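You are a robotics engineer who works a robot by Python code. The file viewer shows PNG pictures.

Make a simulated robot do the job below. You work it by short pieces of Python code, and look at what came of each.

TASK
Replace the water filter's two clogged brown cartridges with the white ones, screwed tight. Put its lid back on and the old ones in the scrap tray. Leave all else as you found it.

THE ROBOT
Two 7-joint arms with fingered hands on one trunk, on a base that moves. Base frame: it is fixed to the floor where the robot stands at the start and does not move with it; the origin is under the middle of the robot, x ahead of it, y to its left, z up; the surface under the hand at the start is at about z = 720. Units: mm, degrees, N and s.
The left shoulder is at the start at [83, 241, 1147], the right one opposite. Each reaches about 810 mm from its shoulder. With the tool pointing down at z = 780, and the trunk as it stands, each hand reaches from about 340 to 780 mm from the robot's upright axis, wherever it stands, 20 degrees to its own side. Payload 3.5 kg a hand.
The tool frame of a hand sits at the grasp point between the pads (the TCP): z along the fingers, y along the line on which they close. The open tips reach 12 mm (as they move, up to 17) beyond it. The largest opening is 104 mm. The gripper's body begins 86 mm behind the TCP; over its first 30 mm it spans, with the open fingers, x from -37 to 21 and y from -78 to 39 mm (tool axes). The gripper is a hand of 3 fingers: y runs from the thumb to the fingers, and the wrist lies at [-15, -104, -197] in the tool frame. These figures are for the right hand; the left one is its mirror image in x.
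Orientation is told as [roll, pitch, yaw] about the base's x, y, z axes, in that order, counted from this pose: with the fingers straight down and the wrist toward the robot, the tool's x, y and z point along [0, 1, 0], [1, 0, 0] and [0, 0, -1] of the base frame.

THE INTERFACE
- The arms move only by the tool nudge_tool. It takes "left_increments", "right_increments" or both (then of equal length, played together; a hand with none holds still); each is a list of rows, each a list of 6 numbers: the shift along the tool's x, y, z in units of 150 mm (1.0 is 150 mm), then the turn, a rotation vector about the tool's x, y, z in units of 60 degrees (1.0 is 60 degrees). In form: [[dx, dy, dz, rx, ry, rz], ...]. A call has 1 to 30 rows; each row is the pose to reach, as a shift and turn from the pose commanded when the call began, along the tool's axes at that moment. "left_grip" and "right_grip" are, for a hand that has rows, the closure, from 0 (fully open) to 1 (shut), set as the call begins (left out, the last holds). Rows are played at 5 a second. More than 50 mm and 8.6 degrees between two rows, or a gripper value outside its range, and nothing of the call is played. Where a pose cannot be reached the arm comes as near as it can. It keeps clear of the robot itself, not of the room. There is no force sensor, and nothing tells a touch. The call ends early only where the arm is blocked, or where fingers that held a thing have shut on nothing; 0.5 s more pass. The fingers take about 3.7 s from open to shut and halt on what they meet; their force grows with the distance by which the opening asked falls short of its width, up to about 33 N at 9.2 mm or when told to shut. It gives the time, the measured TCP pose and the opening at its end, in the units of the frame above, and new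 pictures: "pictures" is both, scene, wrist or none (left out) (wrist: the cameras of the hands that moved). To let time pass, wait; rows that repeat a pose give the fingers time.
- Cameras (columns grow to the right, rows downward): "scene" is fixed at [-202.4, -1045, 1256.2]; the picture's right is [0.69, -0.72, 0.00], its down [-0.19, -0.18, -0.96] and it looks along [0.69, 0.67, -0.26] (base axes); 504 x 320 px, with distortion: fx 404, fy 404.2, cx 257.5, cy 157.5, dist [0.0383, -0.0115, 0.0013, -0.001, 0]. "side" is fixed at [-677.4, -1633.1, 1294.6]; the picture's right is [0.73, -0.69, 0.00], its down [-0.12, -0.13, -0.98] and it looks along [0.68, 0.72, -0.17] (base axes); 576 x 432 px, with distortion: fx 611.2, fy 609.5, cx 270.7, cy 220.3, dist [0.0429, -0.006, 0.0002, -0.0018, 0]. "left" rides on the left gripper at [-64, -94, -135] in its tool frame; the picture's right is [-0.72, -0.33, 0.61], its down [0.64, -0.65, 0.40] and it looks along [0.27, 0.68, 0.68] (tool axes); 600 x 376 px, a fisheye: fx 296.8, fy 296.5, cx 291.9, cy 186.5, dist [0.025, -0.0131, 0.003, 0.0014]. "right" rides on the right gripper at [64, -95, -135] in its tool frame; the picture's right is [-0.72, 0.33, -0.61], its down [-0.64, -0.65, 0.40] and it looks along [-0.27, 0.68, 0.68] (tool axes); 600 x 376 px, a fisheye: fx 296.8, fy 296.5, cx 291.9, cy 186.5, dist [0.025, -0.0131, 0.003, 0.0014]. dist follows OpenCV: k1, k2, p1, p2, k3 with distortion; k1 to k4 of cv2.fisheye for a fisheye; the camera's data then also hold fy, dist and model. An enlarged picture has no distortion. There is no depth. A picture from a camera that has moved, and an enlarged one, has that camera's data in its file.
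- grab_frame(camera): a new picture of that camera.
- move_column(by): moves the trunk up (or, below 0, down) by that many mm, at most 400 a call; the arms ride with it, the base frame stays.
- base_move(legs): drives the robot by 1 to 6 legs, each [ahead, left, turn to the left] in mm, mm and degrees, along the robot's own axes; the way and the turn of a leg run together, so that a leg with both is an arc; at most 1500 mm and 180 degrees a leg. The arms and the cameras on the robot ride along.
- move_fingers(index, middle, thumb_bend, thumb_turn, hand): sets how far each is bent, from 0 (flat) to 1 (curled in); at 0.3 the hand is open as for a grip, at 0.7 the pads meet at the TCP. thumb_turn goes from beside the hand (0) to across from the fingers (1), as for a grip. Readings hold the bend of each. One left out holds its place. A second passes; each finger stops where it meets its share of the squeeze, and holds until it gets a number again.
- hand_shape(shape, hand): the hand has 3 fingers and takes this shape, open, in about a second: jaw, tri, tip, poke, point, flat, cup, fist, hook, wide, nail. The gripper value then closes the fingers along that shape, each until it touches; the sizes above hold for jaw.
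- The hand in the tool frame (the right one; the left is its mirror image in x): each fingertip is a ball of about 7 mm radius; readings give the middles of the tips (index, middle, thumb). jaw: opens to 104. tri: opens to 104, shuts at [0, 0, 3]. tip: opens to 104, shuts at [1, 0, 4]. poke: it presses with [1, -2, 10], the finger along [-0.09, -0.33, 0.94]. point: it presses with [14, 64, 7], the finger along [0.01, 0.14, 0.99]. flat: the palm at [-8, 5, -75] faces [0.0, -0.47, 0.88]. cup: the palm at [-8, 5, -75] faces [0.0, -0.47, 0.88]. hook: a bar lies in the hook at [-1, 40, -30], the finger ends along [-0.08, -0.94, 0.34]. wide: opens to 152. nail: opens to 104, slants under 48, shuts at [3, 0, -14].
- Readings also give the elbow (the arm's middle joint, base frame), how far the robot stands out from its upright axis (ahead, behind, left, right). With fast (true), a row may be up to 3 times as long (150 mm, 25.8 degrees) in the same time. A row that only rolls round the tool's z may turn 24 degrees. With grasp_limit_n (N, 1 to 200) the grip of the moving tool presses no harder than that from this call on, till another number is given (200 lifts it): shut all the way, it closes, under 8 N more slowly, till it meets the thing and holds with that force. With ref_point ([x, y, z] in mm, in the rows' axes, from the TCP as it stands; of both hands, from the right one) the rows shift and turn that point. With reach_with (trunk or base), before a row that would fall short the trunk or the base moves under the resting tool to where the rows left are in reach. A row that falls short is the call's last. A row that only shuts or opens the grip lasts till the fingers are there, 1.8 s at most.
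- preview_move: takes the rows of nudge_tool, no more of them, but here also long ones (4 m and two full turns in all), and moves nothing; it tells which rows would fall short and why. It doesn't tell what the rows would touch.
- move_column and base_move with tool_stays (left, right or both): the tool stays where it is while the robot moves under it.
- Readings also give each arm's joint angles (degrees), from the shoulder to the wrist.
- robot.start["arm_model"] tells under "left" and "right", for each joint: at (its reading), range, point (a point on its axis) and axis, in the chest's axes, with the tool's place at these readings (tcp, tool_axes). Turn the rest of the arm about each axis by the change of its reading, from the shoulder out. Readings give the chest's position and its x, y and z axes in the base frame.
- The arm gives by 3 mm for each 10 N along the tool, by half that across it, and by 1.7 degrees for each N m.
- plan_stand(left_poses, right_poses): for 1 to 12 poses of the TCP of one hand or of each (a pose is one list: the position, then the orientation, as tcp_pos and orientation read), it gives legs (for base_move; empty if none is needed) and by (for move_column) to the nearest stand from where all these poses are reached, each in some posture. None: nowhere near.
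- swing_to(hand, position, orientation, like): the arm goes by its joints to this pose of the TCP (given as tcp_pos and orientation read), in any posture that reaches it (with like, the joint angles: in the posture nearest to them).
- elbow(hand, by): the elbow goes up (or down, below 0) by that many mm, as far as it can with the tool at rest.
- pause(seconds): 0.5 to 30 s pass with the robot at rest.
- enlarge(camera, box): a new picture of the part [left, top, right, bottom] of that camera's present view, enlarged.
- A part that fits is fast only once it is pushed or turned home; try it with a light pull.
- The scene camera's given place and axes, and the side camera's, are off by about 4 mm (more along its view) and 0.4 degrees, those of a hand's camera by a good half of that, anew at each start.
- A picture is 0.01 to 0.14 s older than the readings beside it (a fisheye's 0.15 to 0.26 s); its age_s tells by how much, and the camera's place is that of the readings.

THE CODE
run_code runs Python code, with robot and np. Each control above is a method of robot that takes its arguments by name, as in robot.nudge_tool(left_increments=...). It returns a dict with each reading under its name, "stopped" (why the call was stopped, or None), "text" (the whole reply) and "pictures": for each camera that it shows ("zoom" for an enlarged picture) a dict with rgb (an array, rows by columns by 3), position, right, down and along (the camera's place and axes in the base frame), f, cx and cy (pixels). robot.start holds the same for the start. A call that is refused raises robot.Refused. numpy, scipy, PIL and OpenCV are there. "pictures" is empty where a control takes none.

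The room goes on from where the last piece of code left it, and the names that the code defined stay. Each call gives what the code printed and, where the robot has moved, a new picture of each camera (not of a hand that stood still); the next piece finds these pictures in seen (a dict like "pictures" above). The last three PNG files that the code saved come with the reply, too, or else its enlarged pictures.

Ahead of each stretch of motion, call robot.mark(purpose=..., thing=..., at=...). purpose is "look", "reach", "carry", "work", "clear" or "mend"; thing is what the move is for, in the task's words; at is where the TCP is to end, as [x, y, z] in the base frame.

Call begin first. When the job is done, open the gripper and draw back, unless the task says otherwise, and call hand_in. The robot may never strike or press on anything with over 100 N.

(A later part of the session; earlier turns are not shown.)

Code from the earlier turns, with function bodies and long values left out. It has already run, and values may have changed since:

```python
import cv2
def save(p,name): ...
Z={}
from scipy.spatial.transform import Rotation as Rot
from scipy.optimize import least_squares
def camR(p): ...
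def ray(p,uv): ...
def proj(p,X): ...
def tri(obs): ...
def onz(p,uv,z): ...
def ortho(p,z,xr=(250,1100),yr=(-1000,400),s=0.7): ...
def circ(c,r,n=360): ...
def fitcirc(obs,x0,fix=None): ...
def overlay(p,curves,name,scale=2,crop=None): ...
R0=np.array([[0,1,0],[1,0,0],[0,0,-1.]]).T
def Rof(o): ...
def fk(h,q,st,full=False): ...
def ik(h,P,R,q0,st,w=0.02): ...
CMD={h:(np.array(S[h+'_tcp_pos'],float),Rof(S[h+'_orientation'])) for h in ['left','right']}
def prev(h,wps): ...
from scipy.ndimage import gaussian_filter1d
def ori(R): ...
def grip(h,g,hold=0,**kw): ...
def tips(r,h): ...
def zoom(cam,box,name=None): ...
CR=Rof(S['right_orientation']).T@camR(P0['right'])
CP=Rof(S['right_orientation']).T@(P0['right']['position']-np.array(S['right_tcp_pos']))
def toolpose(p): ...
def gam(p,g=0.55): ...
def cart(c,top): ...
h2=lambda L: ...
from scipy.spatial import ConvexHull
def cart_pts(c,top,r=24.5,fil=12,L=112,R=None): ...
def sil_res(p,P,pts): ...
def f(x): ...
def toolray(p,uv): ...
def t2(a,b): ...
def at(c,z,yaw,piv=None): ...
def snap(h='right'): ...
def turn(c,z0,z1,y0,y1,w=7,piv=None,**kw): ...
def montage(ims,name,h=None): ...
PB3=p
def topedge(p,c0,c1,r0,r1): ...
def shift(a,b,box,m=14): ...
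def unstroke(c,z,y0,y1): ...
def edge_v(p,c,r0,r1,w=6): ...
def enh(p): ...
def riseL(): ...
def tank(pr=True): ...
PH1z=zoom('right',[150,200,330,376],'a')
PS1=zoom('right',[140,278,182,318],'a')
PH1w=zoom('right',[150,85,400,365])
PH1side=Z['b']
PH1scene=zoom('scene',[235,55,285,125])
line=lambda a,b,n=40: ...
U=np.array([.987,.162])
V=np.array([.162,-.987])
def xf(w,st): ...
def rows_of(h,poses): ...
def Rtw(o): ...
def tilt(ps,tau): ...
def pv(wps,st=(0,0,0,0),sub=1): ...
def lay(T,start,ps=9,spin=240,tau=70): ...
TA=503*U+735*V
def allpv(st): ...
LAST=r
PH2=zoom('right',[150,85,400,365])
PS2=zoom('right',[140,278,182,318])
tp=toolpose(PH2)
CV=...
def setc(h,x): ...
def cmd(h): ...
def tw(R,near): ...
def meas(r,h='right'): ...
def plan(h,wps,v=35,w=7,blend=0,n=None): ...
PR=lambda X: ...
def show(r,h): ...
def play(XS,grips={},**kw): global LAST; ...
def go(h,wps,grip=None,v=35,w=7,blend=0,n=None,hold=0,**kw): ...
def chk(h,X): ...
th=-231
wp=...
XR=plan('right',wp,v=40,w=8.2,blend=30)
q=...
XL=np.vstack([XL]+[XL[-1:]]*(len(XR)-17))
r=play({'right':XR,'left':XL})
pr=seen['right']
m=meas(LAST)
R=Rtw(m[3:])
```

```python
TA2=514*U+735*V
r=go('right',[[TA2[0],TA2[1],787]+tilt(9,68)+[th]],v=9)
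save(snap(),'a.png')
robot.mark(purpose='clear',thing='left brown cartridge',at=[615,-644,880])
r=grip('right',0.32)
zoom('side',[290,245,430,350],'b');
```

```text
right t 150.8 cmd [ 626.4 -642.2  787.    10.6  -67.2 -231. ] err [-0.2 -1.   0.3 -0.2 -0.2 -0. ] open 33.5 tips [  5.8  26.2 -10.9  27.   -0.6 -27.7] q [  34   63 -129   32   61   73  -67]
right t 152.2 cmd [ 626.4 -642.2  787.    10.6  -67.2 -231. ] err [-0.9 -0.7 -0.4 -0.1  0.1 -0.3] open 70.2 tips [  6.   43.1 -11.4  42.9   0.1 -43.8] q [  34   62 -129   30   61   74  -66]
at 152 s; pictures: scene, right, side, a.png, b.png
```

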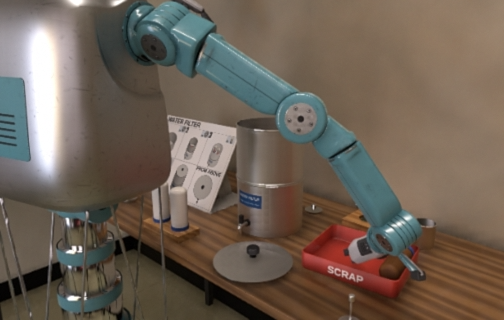

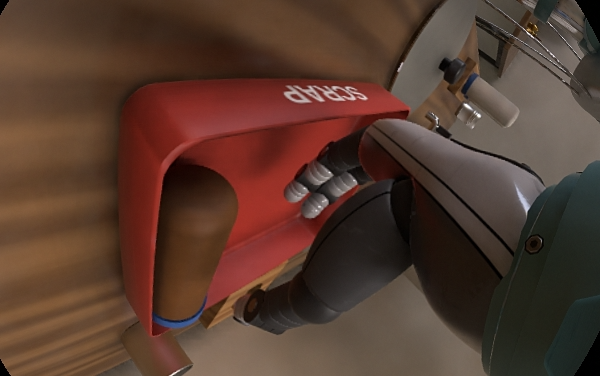

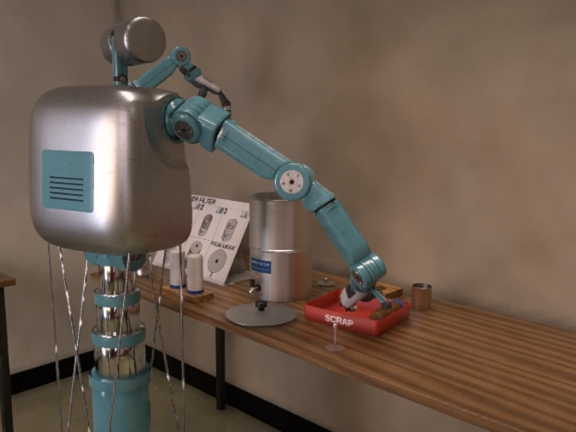

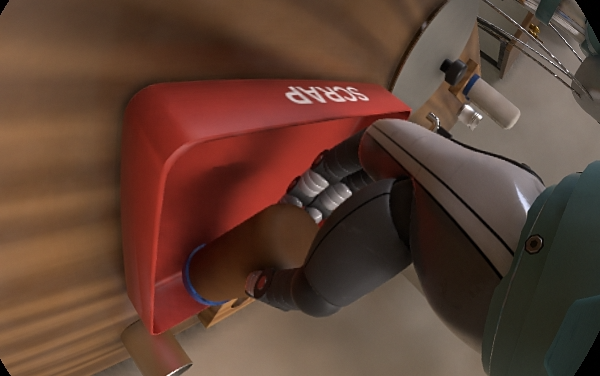

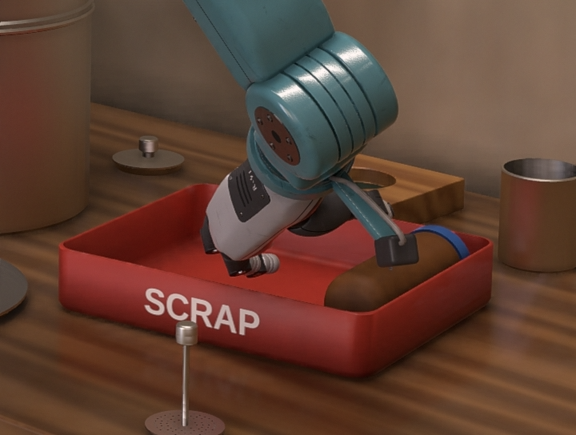

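```python
sil=[(260,321),(300,311),(345,303),(375,311),(397,335),(405,365),(397,402),(375,425),(345,436),(300,436),(255,435)]
s=least_squares(lambda x:sil_res(PH1z,cart_pts(x[:2],1006.5),sil),[664,-307],diff_step=1e-4);print(s.x,s.fun)
CRt=s.x.copy()
wp=[[TA2[0]-5,TA2[1],880]+tilt(9,55)+[th],[640,-540,1090]+tilt(9,5)+[-250],at(CRt,1090,-295),at(CRt,1040,-300)]
X=plan('right',wp,v=40,w=8,blend=28);chk('right',X)
robot.mark(purpose='reach',thing='right brown cartridge',at=[float(v) for v in at(CRt,994,-300)[:3]])
for x in X[-12:]:print(x,round(np.hypot(x[0]-663,x[1]+262)))
```

```text
[ 665.3 -307.4] [ 2.3  3.   0.9 -1.5 -0.8  0.9  2.1  0.3  1.2  1.1 -0. ]
18 every row is in reach
[ 632.2 -582.7 1002.3    4.   -25.6 -242.1] 322
[ 634.9 -568.1 1032.1    2.9  -18.6 -244.8] 307
[ 637.6 -552.8 1060.9    1.9  -11.8 -247.6] 292
[ 640.5 -531.6 1082.1    1.    -6.5 -251.6] 271
[ 644.1 -499.4 1089.3    0.7   -4.2 -257.8] 238
[ 647.9 -462.2 1090.     0.5   -3.3 -265. ] 201
[ 651.8 -424.4 1090.     0.4   -2.5 -272.2] 163
[ 655.6 -386.6 1090.     0.3   -1.7 -279.5] 125
[ 659.4 -349.5 1089.2    0.1   -0.9 -286.7] 88
[ 662.4 -319.7 1081.2    0.    -0.3 -293.2] 58
[ 663.8 -307.4 1055.5    0.    -0.  -298.1] 45
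[ 664.  -305.8 1040.     0.     0.  -300. ] 44
at 152 s; pictures: scene, side
```

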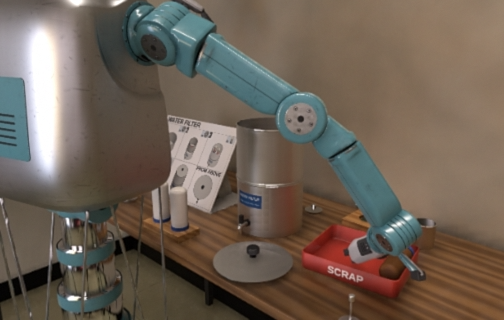

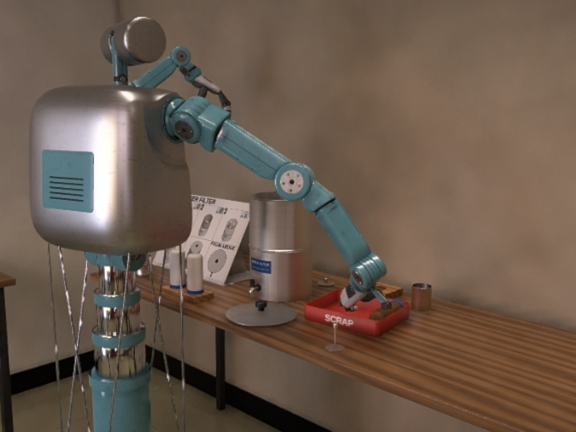

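```python
LB2=[490,40,560,125]
LR0=zoom('left',LB2);LRfull0=zoom('left',[452,20,582,130])
r=play({'right':X},{'right':0.47})
WB=[150,85,400,365]
def toolpose(p):
    R=camR(p)@CR.T;return np.r_[p['position']-R@CP,tw(R,CV['right'][5])]
p=zoom('right',WB);print(toolpose(p));PR0=p
overlay(gam(p),cart(CRt,1006.5)+[circ([662.8,-262.3,1035.5],98.5,120),circ([661.2,-217.9,883],14,30)],'a.png',2)
montage([gam(LR0)['rgb'],gam(zoom('left',LB2))['rgb']],'b.png');zoom('scene',[290,200,450,320],'c')
print([l for l in r['text'].split('\n') if 'allow' in l])
```

```text
right t 156.3 cmd [ 664.  -305.8 1040.     0.     0.  -300. ] err [ 0.9 -1.3 -2.  -0.1  0.   0.3] open 53.4 tips [  5.3  36.1 -10.6  35.2  -0.4 -34.3] q [ 73  77 -74 113 -90  51 170]
[ 663.9 -306.1 1038.7   -0.1    0.1 -299.9]
["right joints allow a turn about the tool's z of: [0.0, -350.0]"]
at 156 s; pictures: scene, right, side, a.png, b.png, c.png
```

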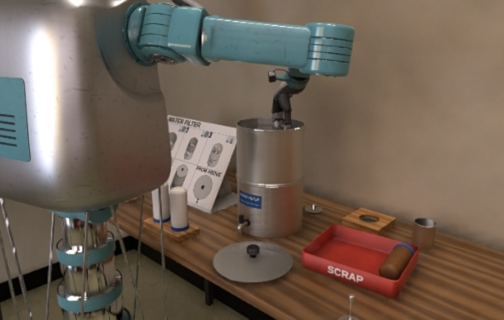

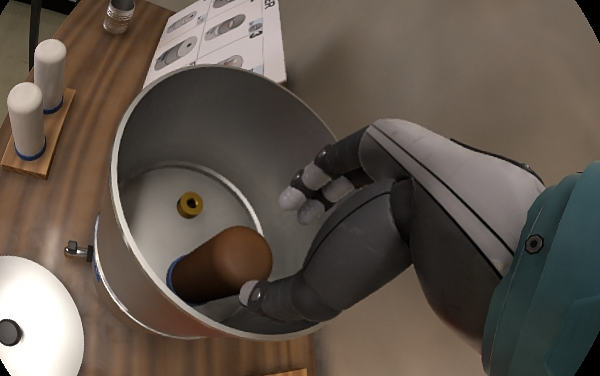

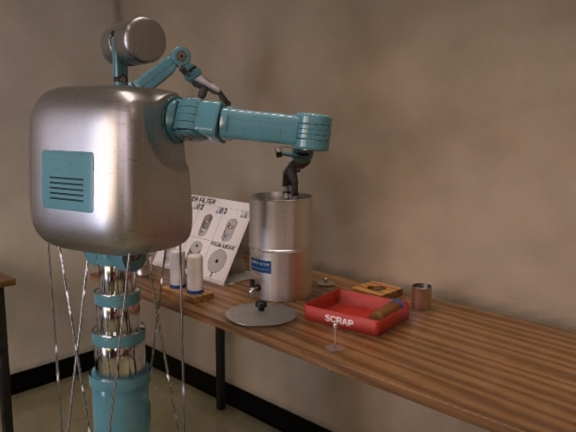

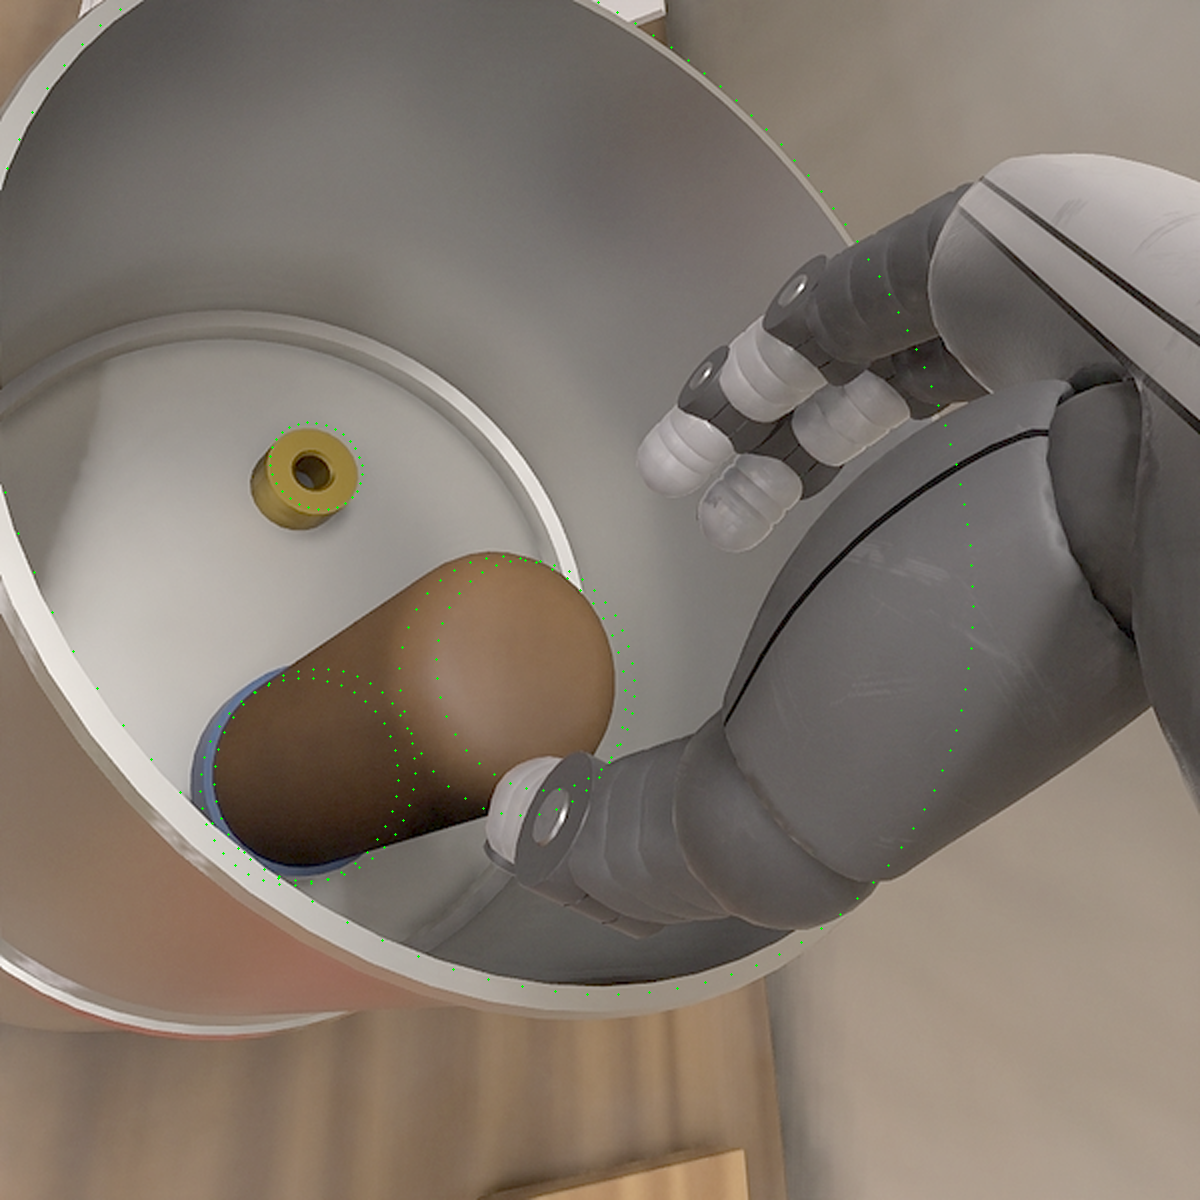

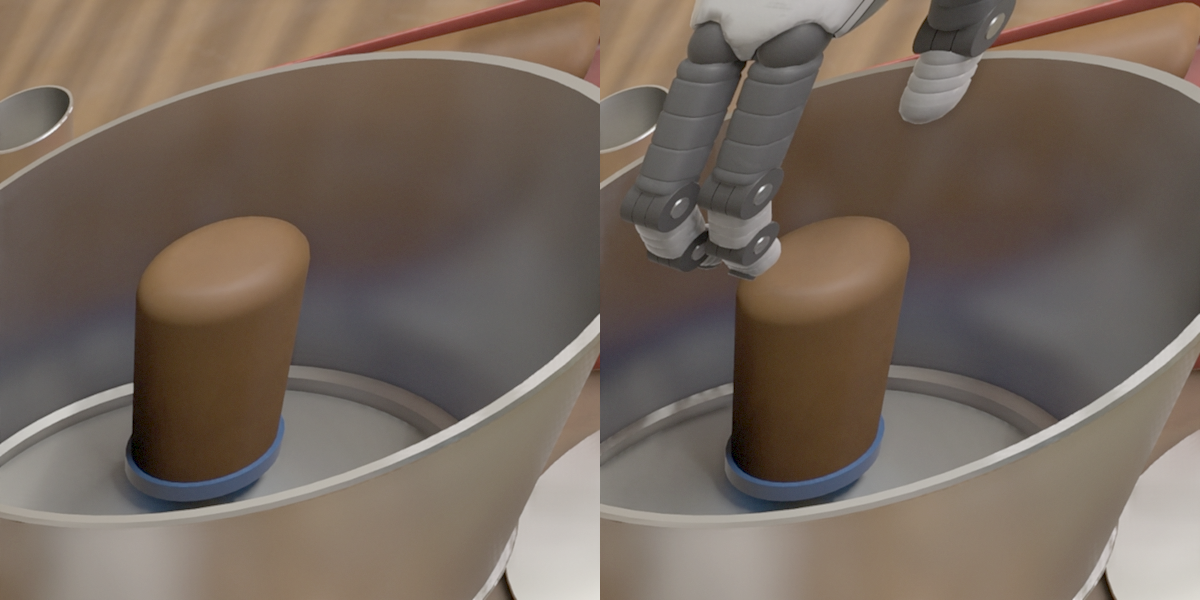

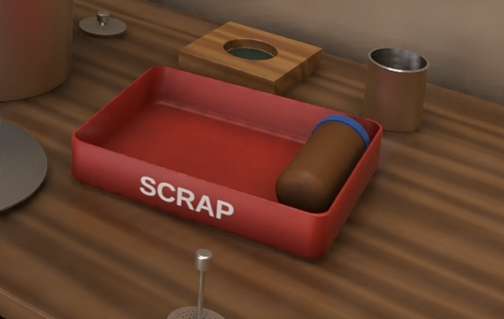

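```python
from scipy.ndimage import map_coordinates
def snapedge(p,uv,nrm,rad=6,sig=1.0):
    im=cv2.GaussianBlur((p['rgb']/255.)**.5,(0,0),sig);s=np.arange(-rad,rad+.01,.25);out=[];st=[]
    for q,n in zip(uv,nrm):
        P=q+s[:,None]*n;v=np.array([map_coordinates(im[...,k],[P[:,1],P[:,0]],order=1,mode='nearest') for k in range(3)]).T
        g=np.linalg.norm(gaussian_filter1d(v,2,axis=0,order=1),axis=1);i=g.argmax();out.append(P[i]);st.append(g[i]*4 if 1<i<len(s)-2 else 0)
    return np.array(out),np.array(st)
def hull_samples(p,P,step=5):
    uv=proj(p,P);V_=uv[ConvexHull(uv).vertices];V_=np.vstack([V_,V_[:1]]);s=np.r_[0,np.cumsum(np.linalg.norm(np.diff(V_,axis=0),axis=1))]
    t=np.arange(0,s[-1],step);Q=np.c_[np.interp(t,s,V_[:,0]),np.interp(t,s,V_[:,1])];T=np.roll(Q,-1,0)-np.roll(Q,1,0);T/=np.linalg.norm(T,axis=1)[:,None]
    return Q,np.c_[T[:,1],-T[:,0]]
def fitmodel(views,model,x0,prior=None,rads=(9,5,3),thr=0.008,name=None):
    # views: [(picture, keep(uv,part,parts))]; model(x,i) -> list of convex point sets
    x=np.array(x0,float)
    for rad in rads:
        obs=[]
        for i,(p,keep) in enumerate(views):
            parts=model(x,i)
            for k,P in enumerate(parts):
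                Q,N=hull_samples(p,P);H,W=p['rgb'].shape[:2];m=(Q[:,0]>8)&(Q[:,0]<W-8)&(Q[:,1]>8)&(Q[:,1]<H-8)&keep(Q,k,parts,p)
                if m.sum()==0: continue
                E,s=snapedge(p,Q[m],N[m],rad)
                if (s>thr).sum(): obs.append((i,k,E[s>thr]))
        def res(v):
            M={i:model(v,i) for i in range(len(views))}
            return np.concatenate([sil_res(views[i][0],M[i][k],E) for i,k,E in obs]+([prior(v)] if prior else []))
        s=least_squares(lambda d:res(x+d-100),np.full(len(x),100.),diff_step=3e-4,loss='cauchy',f_scale=max(.6,rad/5),max_nfev=15);x=x+s.x-100
    if name:
        ims=[]
        for i,(p,_) in enumerate(views):
            im=gam(p)['rgb'].copy();M=model(x,i)
            for ii,k,E in obs:
                if ii==i:
                    for q,e in zip(E,sil_res(p,M[k],E)): cv2.circle(im,(int(round(q[0])),int(round(q[1]))),1,(0,255,0) if abs(e)<1 else (255,0,0),-1)
            ims.append(im)
        montage(ims,name)
    return x,float(np.median(np.abs(s.fun)))
def inpoly(Q,poly): 
    c=np.array(poly,np.float32);return np.array([cv2.pointPolygonTest(c,(float(a),float(b)),False)>=0 for a,b in Q])
THUMB=[(236,380),(255,352),(350,342),(385,272),(470,190),(600,150),(600,600),(440,480),(300,480),(232,440)]
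G=dict(r=24.4,fil=12,L=112,rc=26,hc=11)
def cmodel(top,tx=0,ty=0,g=None):
    g=g or G;R=Rot.from_rotvec(np.radians([tx,ty,0])).as_matrix()
    body=cart_pts([0,0],0,g['r'],g['fil'],g['L']);col=np.vstack([circ([0,0,-g['L']],g['rc'],90),circ([0,0,-g['L']-g['hc']],g['rc'],90)])
    return [body@R.T+top,col@R.T+top]
def mk(polys):
    def keep(Q,k,parts,p):
        m=np.ones(len(Q),bool)
        for po in polys:m&=~inpoly(Q,po)
        if k==1:m&=sil_res(p,parts[0],Q)>2.5
        return m
    return keep
def intool(p):
    q=dict(p);R=R0@CR;q['position']=R0@CP;q['right'],q['down'],q['along']=R.T;return q   # frame: TCP at origin, x=tool y, y=tool x, z up
np.set_printoptions(precision=2)
def m1(x,i): return cmodel(x[:3],x[3],x[4],dict(r=x[5],fil=x[6],L=x[7],rc=x[8],hc=x[9]))
x,e=fitmodel([(PR0,mk([THUMB,[(0,330),(90,395),(125,425),(150,445),(150,600),(0,600)]])),(PH1z,mk([[(130,0),(600,0),(600,335),(400,300),(330,290),(230,312),(130,260)]])),(LR0,mk([]))],
   lambda x,i:cmodel(x[:3]+[np.zeros(3),np.r_[x[8:10],0],np.r_[x[10:12],0]][i],0,0,dict(r=x[3],fil=x[4],L=x[5],rc=x[6],hc=x[7])),[663,-305.5,1006,24.4,12,112,26,11,1,-1,3,-3],prior=lambda x:np.r_[x[8:10]*1.5,x[10:12]*.4],name='a.png',rads=(10,6,3,2))
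print(x,e);G=dict(zip(['r','fil','L','rc','hc'],x[3:8]));XR0=x
```

```text
[ 667.61 -303.69  994.53   25.32    9.67  113.34   24.7    22.24    0.63   -8.01    1.38  -16.35] 0.29505600447103575
at 156 s; pictures: a.png
```

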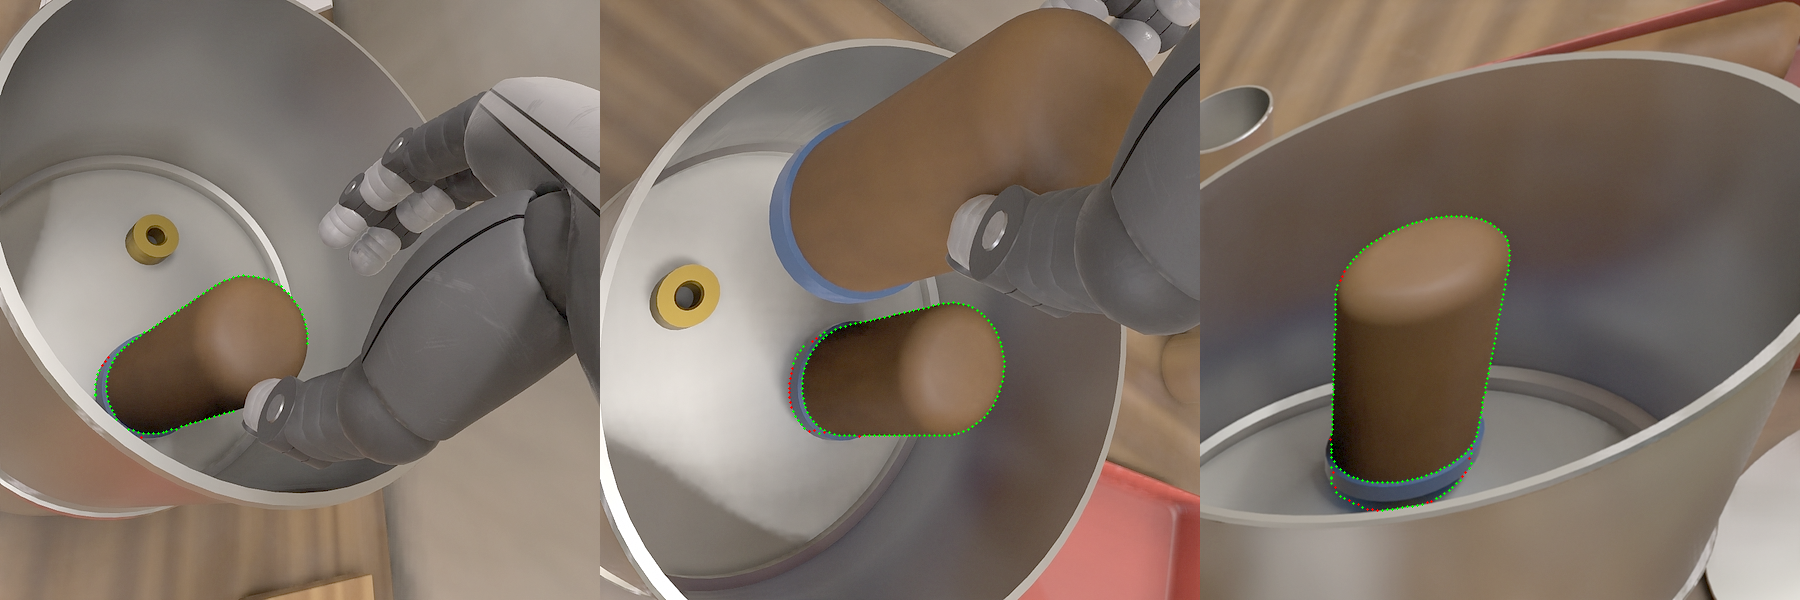

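```python
tp=toolpose(PH1w);tp[5]=0;print(tp)
def m2(x,i):
    g=dict(r=x[5],fil=x[6],L=x[7],rc=x[8],hc=x[9]);top=x[:3].copy()
    if i>0:
        p=[None,PH1side,PH1scene][i];top=top+p['right']*x[8+2*i]+p['down']*x[9+2*i]
    return cmodel(top,x[3],x[4],g)
top0=tp[:3]+[-.7,-2,13.5]
kp=lambda row:(lambda Q,k,parts,p:mk([])(Q,k,parts,p)&((Q[:,1]>proj(p,[top0-[0,0,28]])[0,1])|(np.abs(Q[:,0]-proj(p,[top0])[0,0]+3)<12)))
x,e=fitmodel([(PH1w,mk([THUMB])),(PH1side,kp(0)),(PH1scene,kp(0))],m2,np.r_[top0,0,0,24,10,110,26,11,-3,0,1,-1],name='a.png',rads=(7,4,2.5,2))
print(x,e,'top rel TCP',x[:3]-tp[:3]);XH=x
```

```text
[ 662.05 -213.38 1185.67    0.25   -0.08    0.  ]
[ 660.45 -214.76 1203.35    0.18   -0.36   24.28   13.02  110.89   26.05   11.98   -0.9     3.4     3.06    1.92] 0.07243937816932089 top rel TCP [-1.6  -1.38 17.68]
at 156 s; pictures: none, as the robot has not moved
```

```python
G=dict(zip(['r','fil','L','rc','hc'],XH[5:10]))
def inhand(p,polys=[],x0=(-1.5,-1.5,16,0,0),name=None,rads=(9,5,3,2)):
    x,e=fitmodel([(intool(p),mk([THUMB]+polys))],lambda x,i:cmodel(x[:3],x[3],x[4]),x0,rads=rads,name=name)
    R=Rot.from_rotvec(np.radians([x[3],x[4],0])).as_matrix();return x,x[:3]+R@[0,0,-135],round(e,2)
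LEFTRIM=[(0,200),(175,240),(152,360),(150,600),(0,600)]
for nm in ['PB3','PB6','PB8','PB9','PB10','PFREE','PH1w','PH2']:
    p=globals()[nm];print(nm,*inhand(p,[LEFTRIM] if nm[1]!='H' else []),toolpose(p)[:5])
NEAR=[(0,330),(90,395),(125,425),(150,445),(150,600),(0,600)]
x,st,e=inhand(PR0,[NEAR],(-1,0,-32,0,0),name='a.png');print(x,st,e,toolpose(PR0))
tp=toolpose(PR0);print(tp[:3]+Rtw(tp[3:])@R0.T@x[:3])
```

```text
PB3 [-2.01 -2.85 17.02  0.34  0.08] [  -2.19   -2.04 -117.98] 0.23 [ 660.51 -216.64  994.44   -0.2    -0.1 ]
PB6 [-2.2  -1.28 16.46  0.29  0.11] [  -2.47   -0.59 -118.54] 0.03 [ 661.9  -215.37  997.82   -0.24   -0.03]
PB8 [-2.55 -1.47 17.12  0.1   0.4 ] [  -3.5    -1.24 -117.88] 0.07 [ 660.96 -215.16  999.37    0.08    0.  ]
PB9 [-2.14 -1.25 17.43  0.2   0.14] [  -2.47   -0.79 -117.57] 0.04 [ 659.82 -214.26  998.6    -0.01    0.1 ]
PB10 [-2.32 -1.1  17.47  0.39  0.21] [  -2.82   -0.19 -117.53] 0.05 [ 660.92 -215.99 1000.11   -0.26   -0.23]
PFREE [-1.88 -1.19 17.92 -0.07 -0.36] [  -1.05   -1.36 -117.07] 0.13 [ 659.46 -213.28 1005.23    0.06   -0.17]
PH1w [-1.8  -1.21 17.89 -0.1  -0.37] [  -0.92   -1.45 -117.1 ] 0.18 [ 662.05 -213.38 1185.67    0.25   -0.08]
PH2 [-11.16   2.44  27.75  -1.46  -2.84] [  -4.48   -1.01 -107.04] 0.48 [ 658.87 -214.46 1185.37    0.05   -0.14]
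[  0.18   0.72 -34.6   -0.19   0.03] [   0.11    0.27 -169.6 ] 0.03 [ 663.95 -306.09 1038.73   -0.05    0.13 -299.95]
[ 663.33 -305.61 1004.13]
at 156 s; pictures: a.png
```

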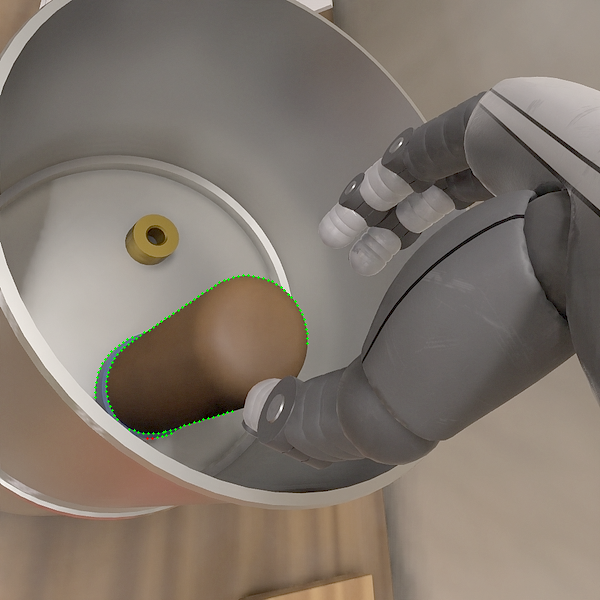

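```python
for nm in ['PB3','PB6','PB10']:
    p=globals()[nm]
    x,e=fitmodel([(p,mk([]))],lambda x,i:cmodel(x[:3]),[664,-306.5,1006],rads=(9,5,3,2),name='a.png');
    x2,e2=fitmodel([(p,mk([THUMB,LEFTRIM]))],lambda x,i:cmodel(x[:3]),np.r_[660,-218,toolpose(p)[2]+17],rads=(9,5,3,2),name='b.png');print(nm,x,e,x2,e2)
x,e=fitmodel([(PH1z,mk([[(130,0),(600,0),(600,335),(400,300),(330,290),(230,312),(130,260)]]))],lambda x,i:cmodel(x[:3]),[665,-307,1006],rads=(7,4,3,2));print(x,e)
x,e=fitmodel([(LR0,mk([]))],lambda x,i:cmodel(x[:3]),[666,-309,1006],rads=(9,5,3,2));print(x,e)
x,e=fitmodel([(PH1side,kp(0))],lambda x,i:cmodel(top0+PH1side['right']*x[0]+PH1side['down']*x[1],0,0,{k:v*x[2]/24.28 for k,v in G.items()}),[-2,0,24.3],rads=(5,3,2));print(x,e)
for c in ([418,-39.2,865],[422.7,-127.2,865]):
    x,e=fitmodel([(Z['d_c'],mk([]))],lambda x,i:cmodel(np.array(c)+PH1side['right']*x[0]+PH1side['down']*x[1],0,0,{k:v*x[2]/24.28 for k,v in G.items()}),[-2.5,0,24.3],rads=(5,3,2));print(x,e)
```

```text
PB3 [ 662.6  -307.12 1010.71] 0.24809280471865236 [ 659.75 -219.95 1011.53] 0.24653359176807044
PB6 [ 665.18 -304.59 1011.26] 0.23588958677197525 [ 659.93 -217.49 1014.83] 0.20006686941540153
PB10 [ 665.71 -304.93 1011.31] 0.2377005535347223 [ 658.93 -217.93 1017.77] 0.1421705890052607
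[ 663.27 -303.8  1013.59] 0.22109045379585268
[ 665.08 -303.16 1014.15] 0.2440437248887406
[-1.78 -0.95 24.33] 0.0407503162503815
[-2.55  0.43 24.39] 0.5127327571060079
[-2.82  0.26 24.43] 0.2564828606231231
at 156 s; pictures: a.png, b.png
```

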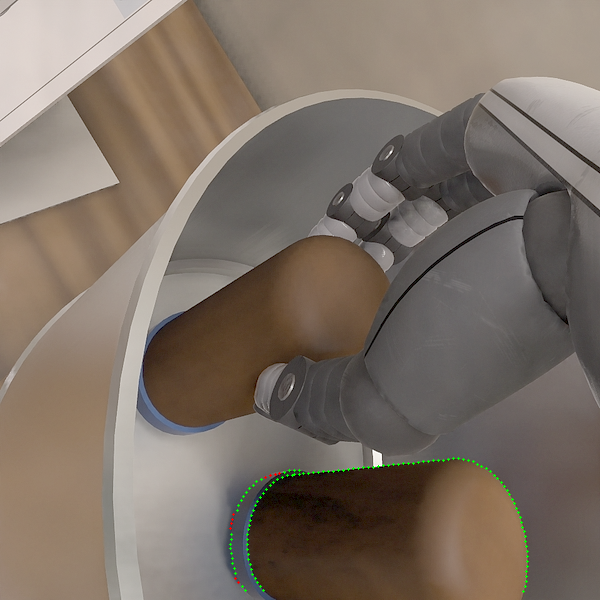

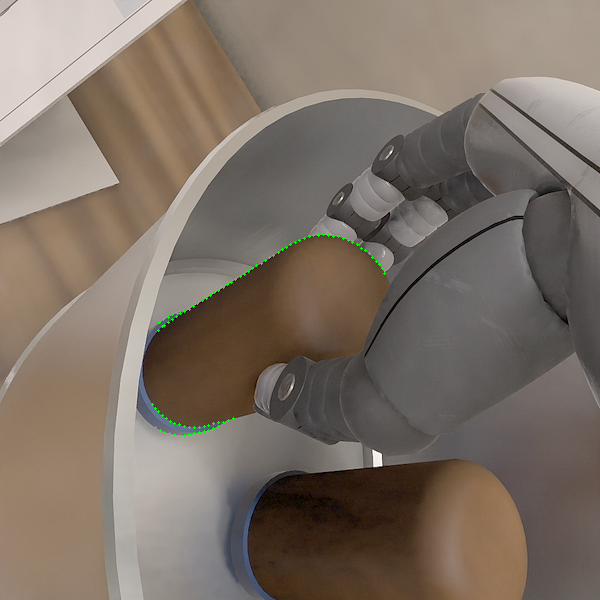

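```python
for z0 in (1004,1008,1011):
    x,e=fitmodel([(PR0,mk([THUMB,NEAR]))],lambda x,i:cmodel(np.r_[x,z0]),[663,-306-(z0-1004)*.5],rads=(9,5,3,2));print(z0,x,e)
x,e=fitmodel([(PR0,mk([THUMB,NEAR]))],lambda x,i:cmodel(x),[663,-309,1011],rads=(9,5,3,2,2),name='a.png');print(x,e)
PS3=zoom('right',[170,185,212,225],'b')
print({k:v for k,v in PR0.items() if k!='rgb'});print({k:v for k,v in PB3.items() if k!='rgb'})
print(tri([(PS1,(310,287)),(PS2,(310,264)),(PR0,h2([(313,471)])[0])]))
```

```text
1004 [ 663.42 -305.74] 0.2381021992167689
1008 [ 662.37 -306.55] 0.2719887666475529
1011 [ 661.7  -307.03] 0.4118237694516864
[ 663.31 -305.84 1004.32] 0.2281300524010419
{'position': array([ 562.1, -357. , 1173.9]), 'right': array([ 0.79, -0.07,  0.61]), 'down': array([ 0.23, -0.89, -0.4 ]), 'along': array([ 0.57,  0.46, -0.68]), 'f': 531.0, 'cx': 341.8, 'cy': 204.1, 'age_s': 0.202}
{'position': array([ 546.9, -202.6, 1129.1]), 'right': array([ 0.61, -0.49,  0.62]), 'down': array([-0.29, -0.87, -0.4 ]), 'along': array([ 0.73,  0.07, -0.68]), 'f': 531.0, 'cx': 341.8, 'cy': 204.1, 'age_s': 0.177}
(array([ 661.7, -218.4,  879.4]), [0.2, 0.1, 0.3])
at 156 s; pictures: a.png, b.png
```

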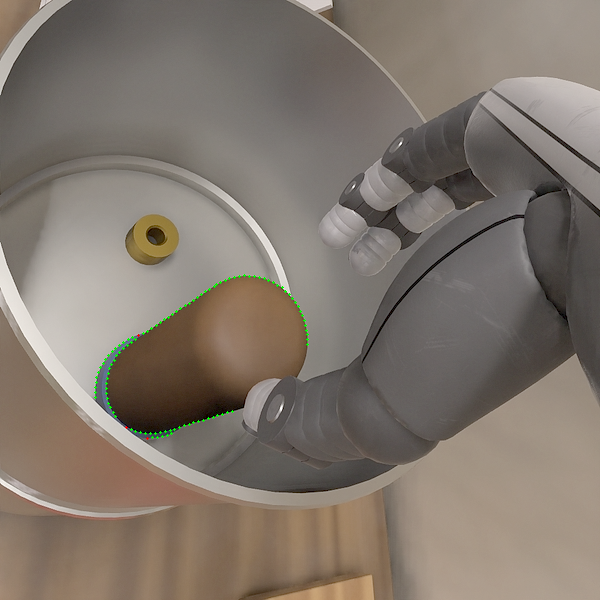

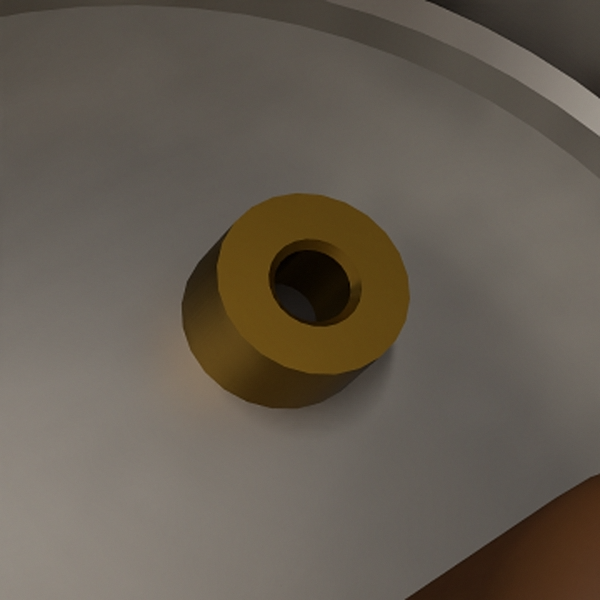

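```python
r=robot.pause(seconds=0.5);LAST=r;show(r,'right')
p=zoom('right',WB);print(toolpose(p));PR1=p
x,e=fitmodel([(PR1,mk([THUMB,NEAR]))],lambda x,i:cmodel(x),[663,-307,1008],rads=(9,5,3,2,2),name='a.png');print(x,e)
print(shift(PR0,PR1,(120,205,190,270)))
```

```text
right t 156.8 cmd [ 663.95 -305.8  1040.      0.      0.   -300.  ] err [ 0.95 -1.4  -1.8  -0.09  0.05  0.4 ] open 53.4 tips [  5.3  36.1 -10.6  35.2  -0.4 -34.3] q [ 73  77 -74 113 -90  51 169]
[ 663.89 -306.15 1038.95   -0.02    0.07 -299.85]
[ 663.44 -306.29 1011.81] 0.21815658236354807
[ 2.28 -4.13  9.71]
at 157 s; pictures: scene, side, a.png
```

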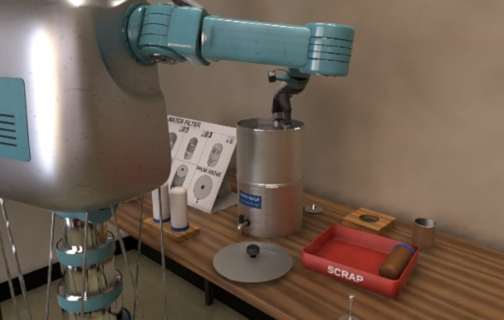

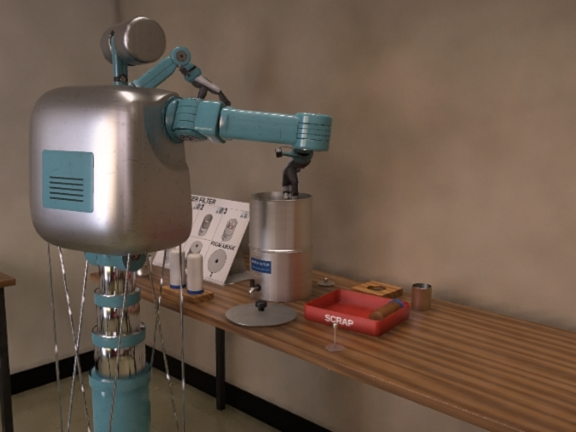

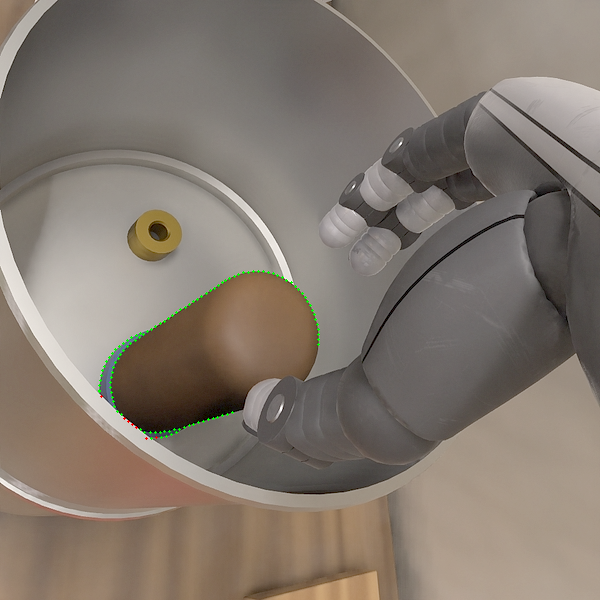

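```python
PS3=zoom('right',[170,182,212,222]);PR1full=snap();PW=zoom('right',[0,30,90,180])
CRt=np.array([663.6,-306.0]);PIV=np.array([-1.7,-1.2,0])
def arc(c,z0,z1,y0,y1,pull=0):
    return [at(c,z0+(z1-z0)*s+pull*max(0,(s-.85)/.15),y0+(y1-y0)*s) for s in np.linspace(0,1,41)[1:]]
def turn(c,z0,z1,y0,y1,w=8,pull=0,**kw): return go('right',arc(c,z0,z1,y0,y1,pull),w=w,**kw)
r=go('right',[at(CRt,1025,-300),at(CRt,996.5,-300)],v=10)
tank()
chk('right',plan('right',arc(CRt,996.5,998,-300,-134),w=8))
r=grip('right',1.0);tank()
robot.mark(purpose='work',thing='right brown cartridge',at=[float(v) for v in at(CRt,1007,-134)[:3]])
r=turn(CRt,996.5,997.8,-300,-134,w=7.5);tank()
p=zoom('right',WB);print(inhand(p,[LEFTRIM]))
L=zoom('left',LB2);montage([gam(LR0)['rgb'],gam(L)['rgb'],gam(p)['rgb']],'a.png')
```

```text
right t 158.2 cmd [ 662.73 -304.11  996.5     0.      0.   -300.  ] err [ 0.27 -0.79 -1.   -0.14 -0.04  0.4 ] open 53.4 tips [  5.3  36.1 -10.6  35.2  -0.4 -34.3] q [ 68  76 -76 111 -94  45 169]
tank px(~mm) rimR,rimL,label,tap [-1.9   0.02] [-1.69 -0.36] [-0.07  0.01] [-0.01  0.01]
22 every row is in reach
right t 159.6 cmd [ 662.73 -304.11  996.5     0.      0.   -300.  ] err [-0.03 -0.49 -0.8  -0.09  0.05  0.4 ] open 36.8 tips [  7.   26.9 -11.5  27.7   0.6 -27.5] q [ 68  76 -76 111 -94  45 169]
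tank px(~mm) rimR,rimL,label,tap [-1.95  0.02] [-1.68 -0.37] [-0.06  0.  ] [-0.03  0.03]
right t 164.6 cmd [ 663.99 -308.04  997.8     0.      0.   -134.  ] err [ 0.41 -0.56 -1.5   0.28  0.29 -0.1 ] open 35.1 tips [  6.4  25.9  -9.2  26.6   0.  -28.1] q [  98   35 -114   77  -75  106   10]
tank px(~mm) rimR,rimL,label,tap [-2.82  0.31] [-3.36 -0.12] [-1.11  0.03] [-1.09 -0.  ]
(array([-1.23, -3.64, 14.67,  0.58,  0.24]), array([  -1.79,   -2.27, -120.32]), 0.25)
at 165 s; pictures: scene, right, side, a.png
```

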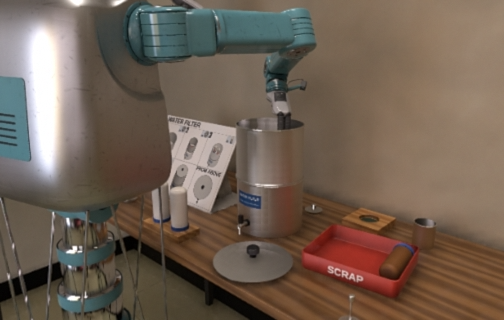

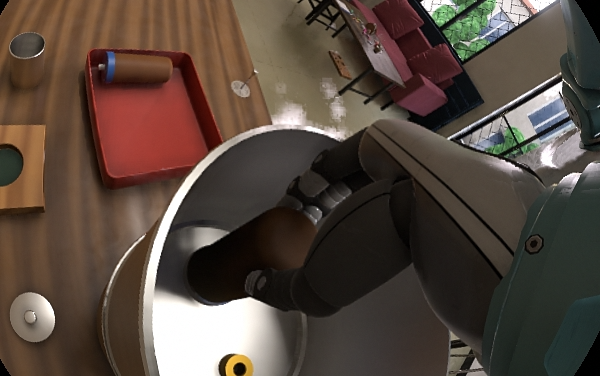

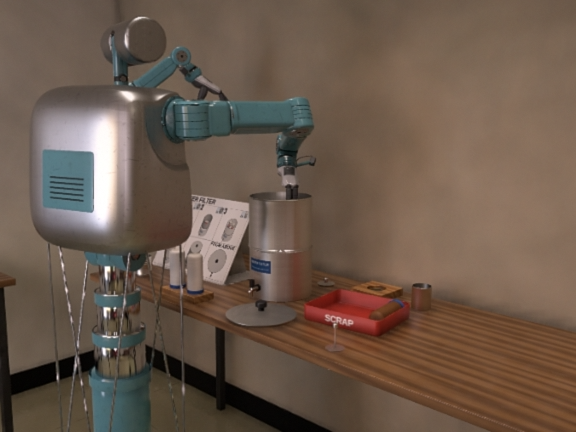

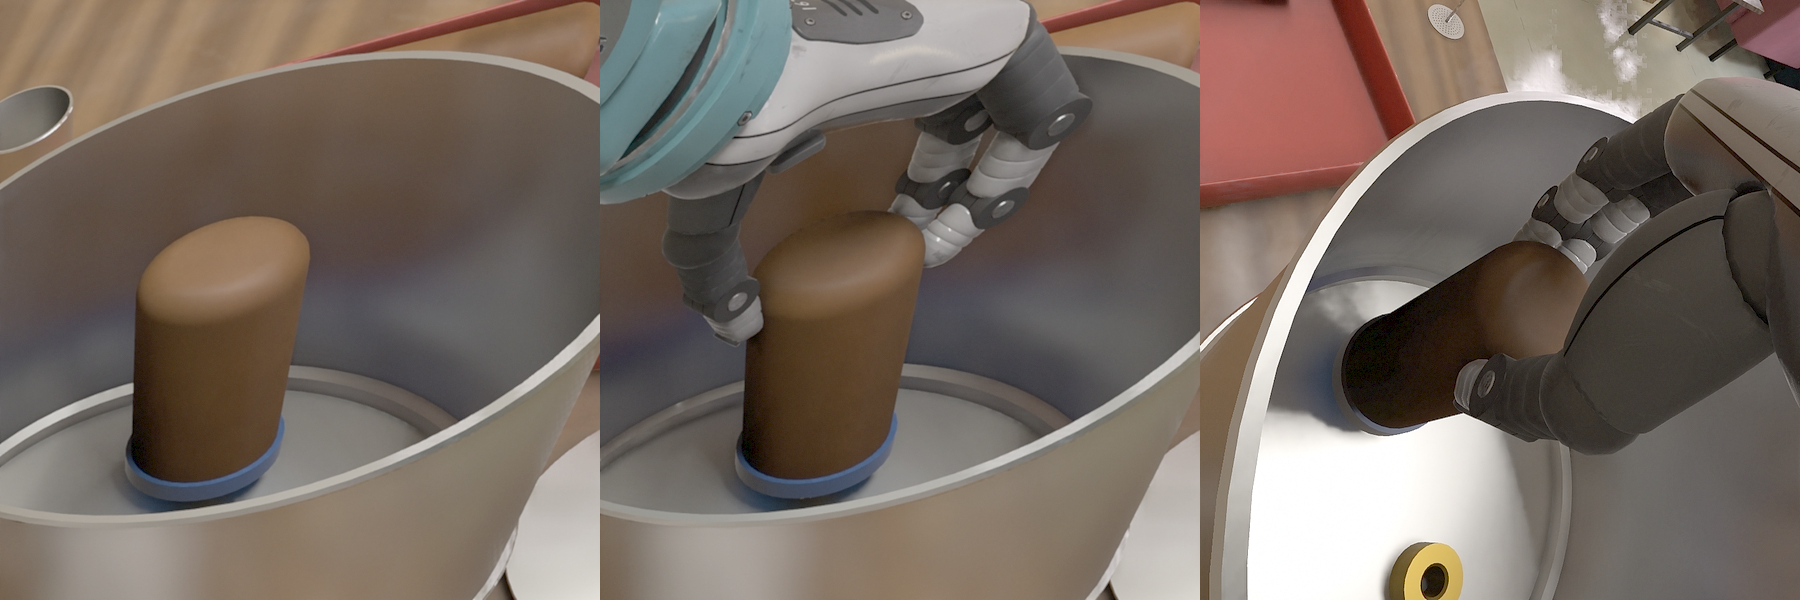

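```python
r=grip('right',0.455)
def locate(x0,polys=[],name=None):
    p=zoom('right',WB);x,e=fitmodel([(p,mk([THUMB]+polys))],lambda x,i:cmodel(x),x0,rads=(10,6,3,2),name=name);print('cart top',x,round(e,2),'tool',toolpose(p));return x,p
x,p=locate([662.5,-305,1012],name='b.png');tank()
L=zoom('left',LB2);print(shift(LR0,L,(14,75,90,160),12),shift(LR0,L,(120,430,290,505),18))
print(fitmodel([(LR0,mk([]))],lambda x,i:cmodel(np.r_[x,1011]),[665,-305],rads=(12,5,3,2)),fitmodel([(L,mk([[(0,0),(600,0),(600,270),(330,270),(290,205),(180,240),(170,350),(0,350)]]))],lambda x,i:cmodel(np.r_[x,1012.4]),[662,-305],rads=(12,5,3,2)))
```

```text
right t 165.9 cmd [ 663.99 -308.04  997.8     0.      0.   -134.  ] err [-0.99  1.34 -0.6  -0.07  0.07  0.  ] open 57.5 tips [  5.5  35.8 -10.5  35.9  -0.6 -37.1] q [  98   35 -114   77  -75  106   10]
cart top [ 662.74 -306.13 1012.24] 0.26 tool [ 662.16 -308.51  997.45   -0.11    0.   -134.13]
tank px(~mm) rimR,rimL,label,tap [-2.8   0.36] [-3.26 -0.12] [-1.16  0.04] [-1.25 -0.04]
[ 4.04 -1.91  2.16] [10.8  -2.25  9.25]
(array([ 665.6 , -305.47]), 0.2875374526834662) (array([ 661.07, -305.2 ]), 0.25176694793699994)
at 166 s; pictures: scene, right, side, b.png
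```

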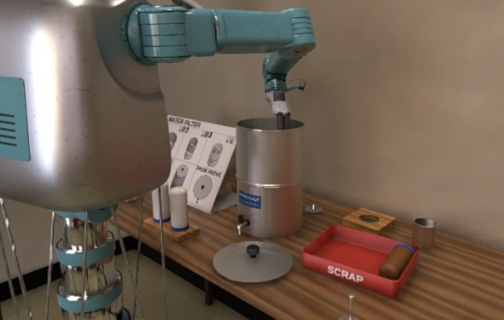

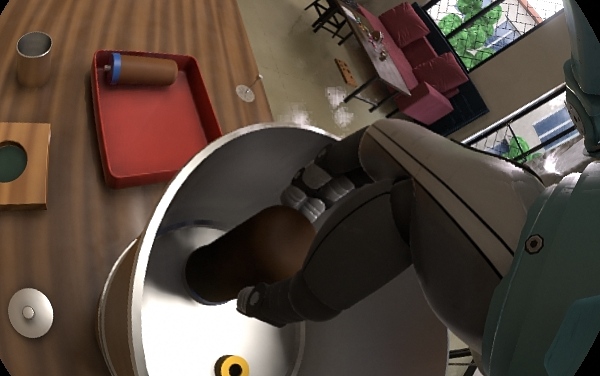

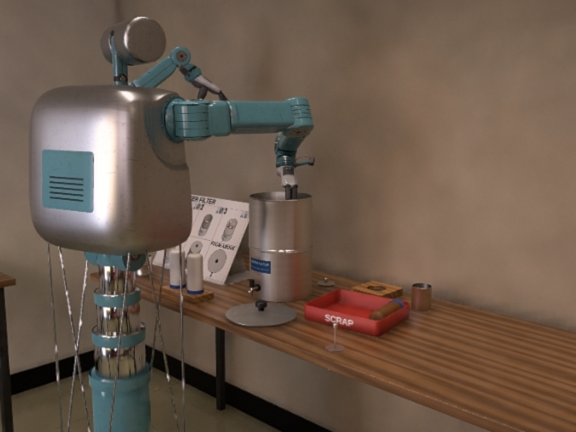

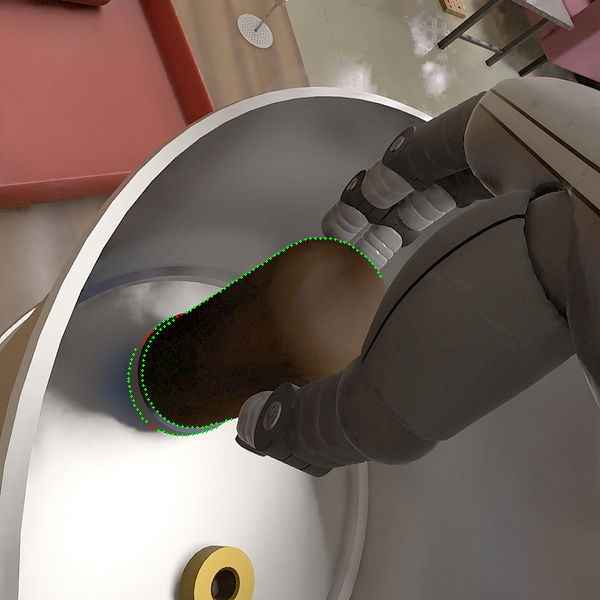

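```python
CRt=np.array([662.2,-306.0]);z=997.8
for k in (2,3):
    r=turn(CRt,z,z,-134,-300);tank()
    r=grip('right',1.0);x,p=locate(np.r_[CRt,z+15],[[(0,300),(130,330),(175,420),(230,470),(230,600),(0,600)]],name='a.png')
    r=turn(CRt,z,z+1.38,-300,-134,w=7.5);z+=1.38;F=tank()
    r=grip('right',0.455);x,p=locate(np.r_[CRt,z+15],name='b.png')
    if np.linalg.norm(x[:2]-CRt)>2.5:break
```

```text
right t 170.8 cmd [ 661.33 -304.11  997.8     0.      0.   -300.  ] err [-0.13 -0.59 -0.7   0.22 -0.01  0.1 ] open 58.3 tips [  5.5  35.8 -10.5  35.9  -0.6 -37.1] q [ 105   74 -120  112  -88   34  170]
tank px(~mm) rimR,rimL,label,tap [-3.1   0.33] [-3.26 -0.1 ] [-1.16  0.04] [-1.25 -0.05]
right t 172.4 cmd [ 661.33 -304.11  997.8     0.      0.   -300.  ] err [-0.43 -0.99 -1.2   0.19  0.12  0.1 ] open 35.1 tips [  7.   25.6 -11.2  25.4  -0.1 -29.2] q [ 105   74 -120  112  -88   34  170]
cart top [ 662.3  -306.43 1011.22] 0.2 tool [ 660.96 -304.4   997.43    0.02   -0.01 -300.05]
right t 178.0 cmd [ 662.59 -308.04  999.18    0.      0.   -134.  ] err [ 0.11  0.74 -1.38  0.28  0.    0.  ] open 34.3 tips [  5.1  26.  -11.   25.5   0.4 -28.7] q [  99   35 -115   78  -74  106   10]
tank px(~mm) rimR,rimL,label,tap [-2.45  0.33] [-2.9  -0.08] [-1.15  0.04] [-1.23 -0.02]
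right t 179.7 cmd [ 662.59 -308.04  999.18    0.      0.   -134.  ] err [-0.69  0.44 -0.58  0.28  0.15  0.1 ] open 56.6 tips [  6.2  36.  -10.9  35.9   0.7 -35.8] q [  99   35 -114   78  -74  106   10]
cart top [ 664.53 -307.67 1013.54] 0.24 tool [ 662.85 -310.53  998.8     0.24    0.05 -134.11]
at 180 s; pictures: scene, side, a.png, b.png
```

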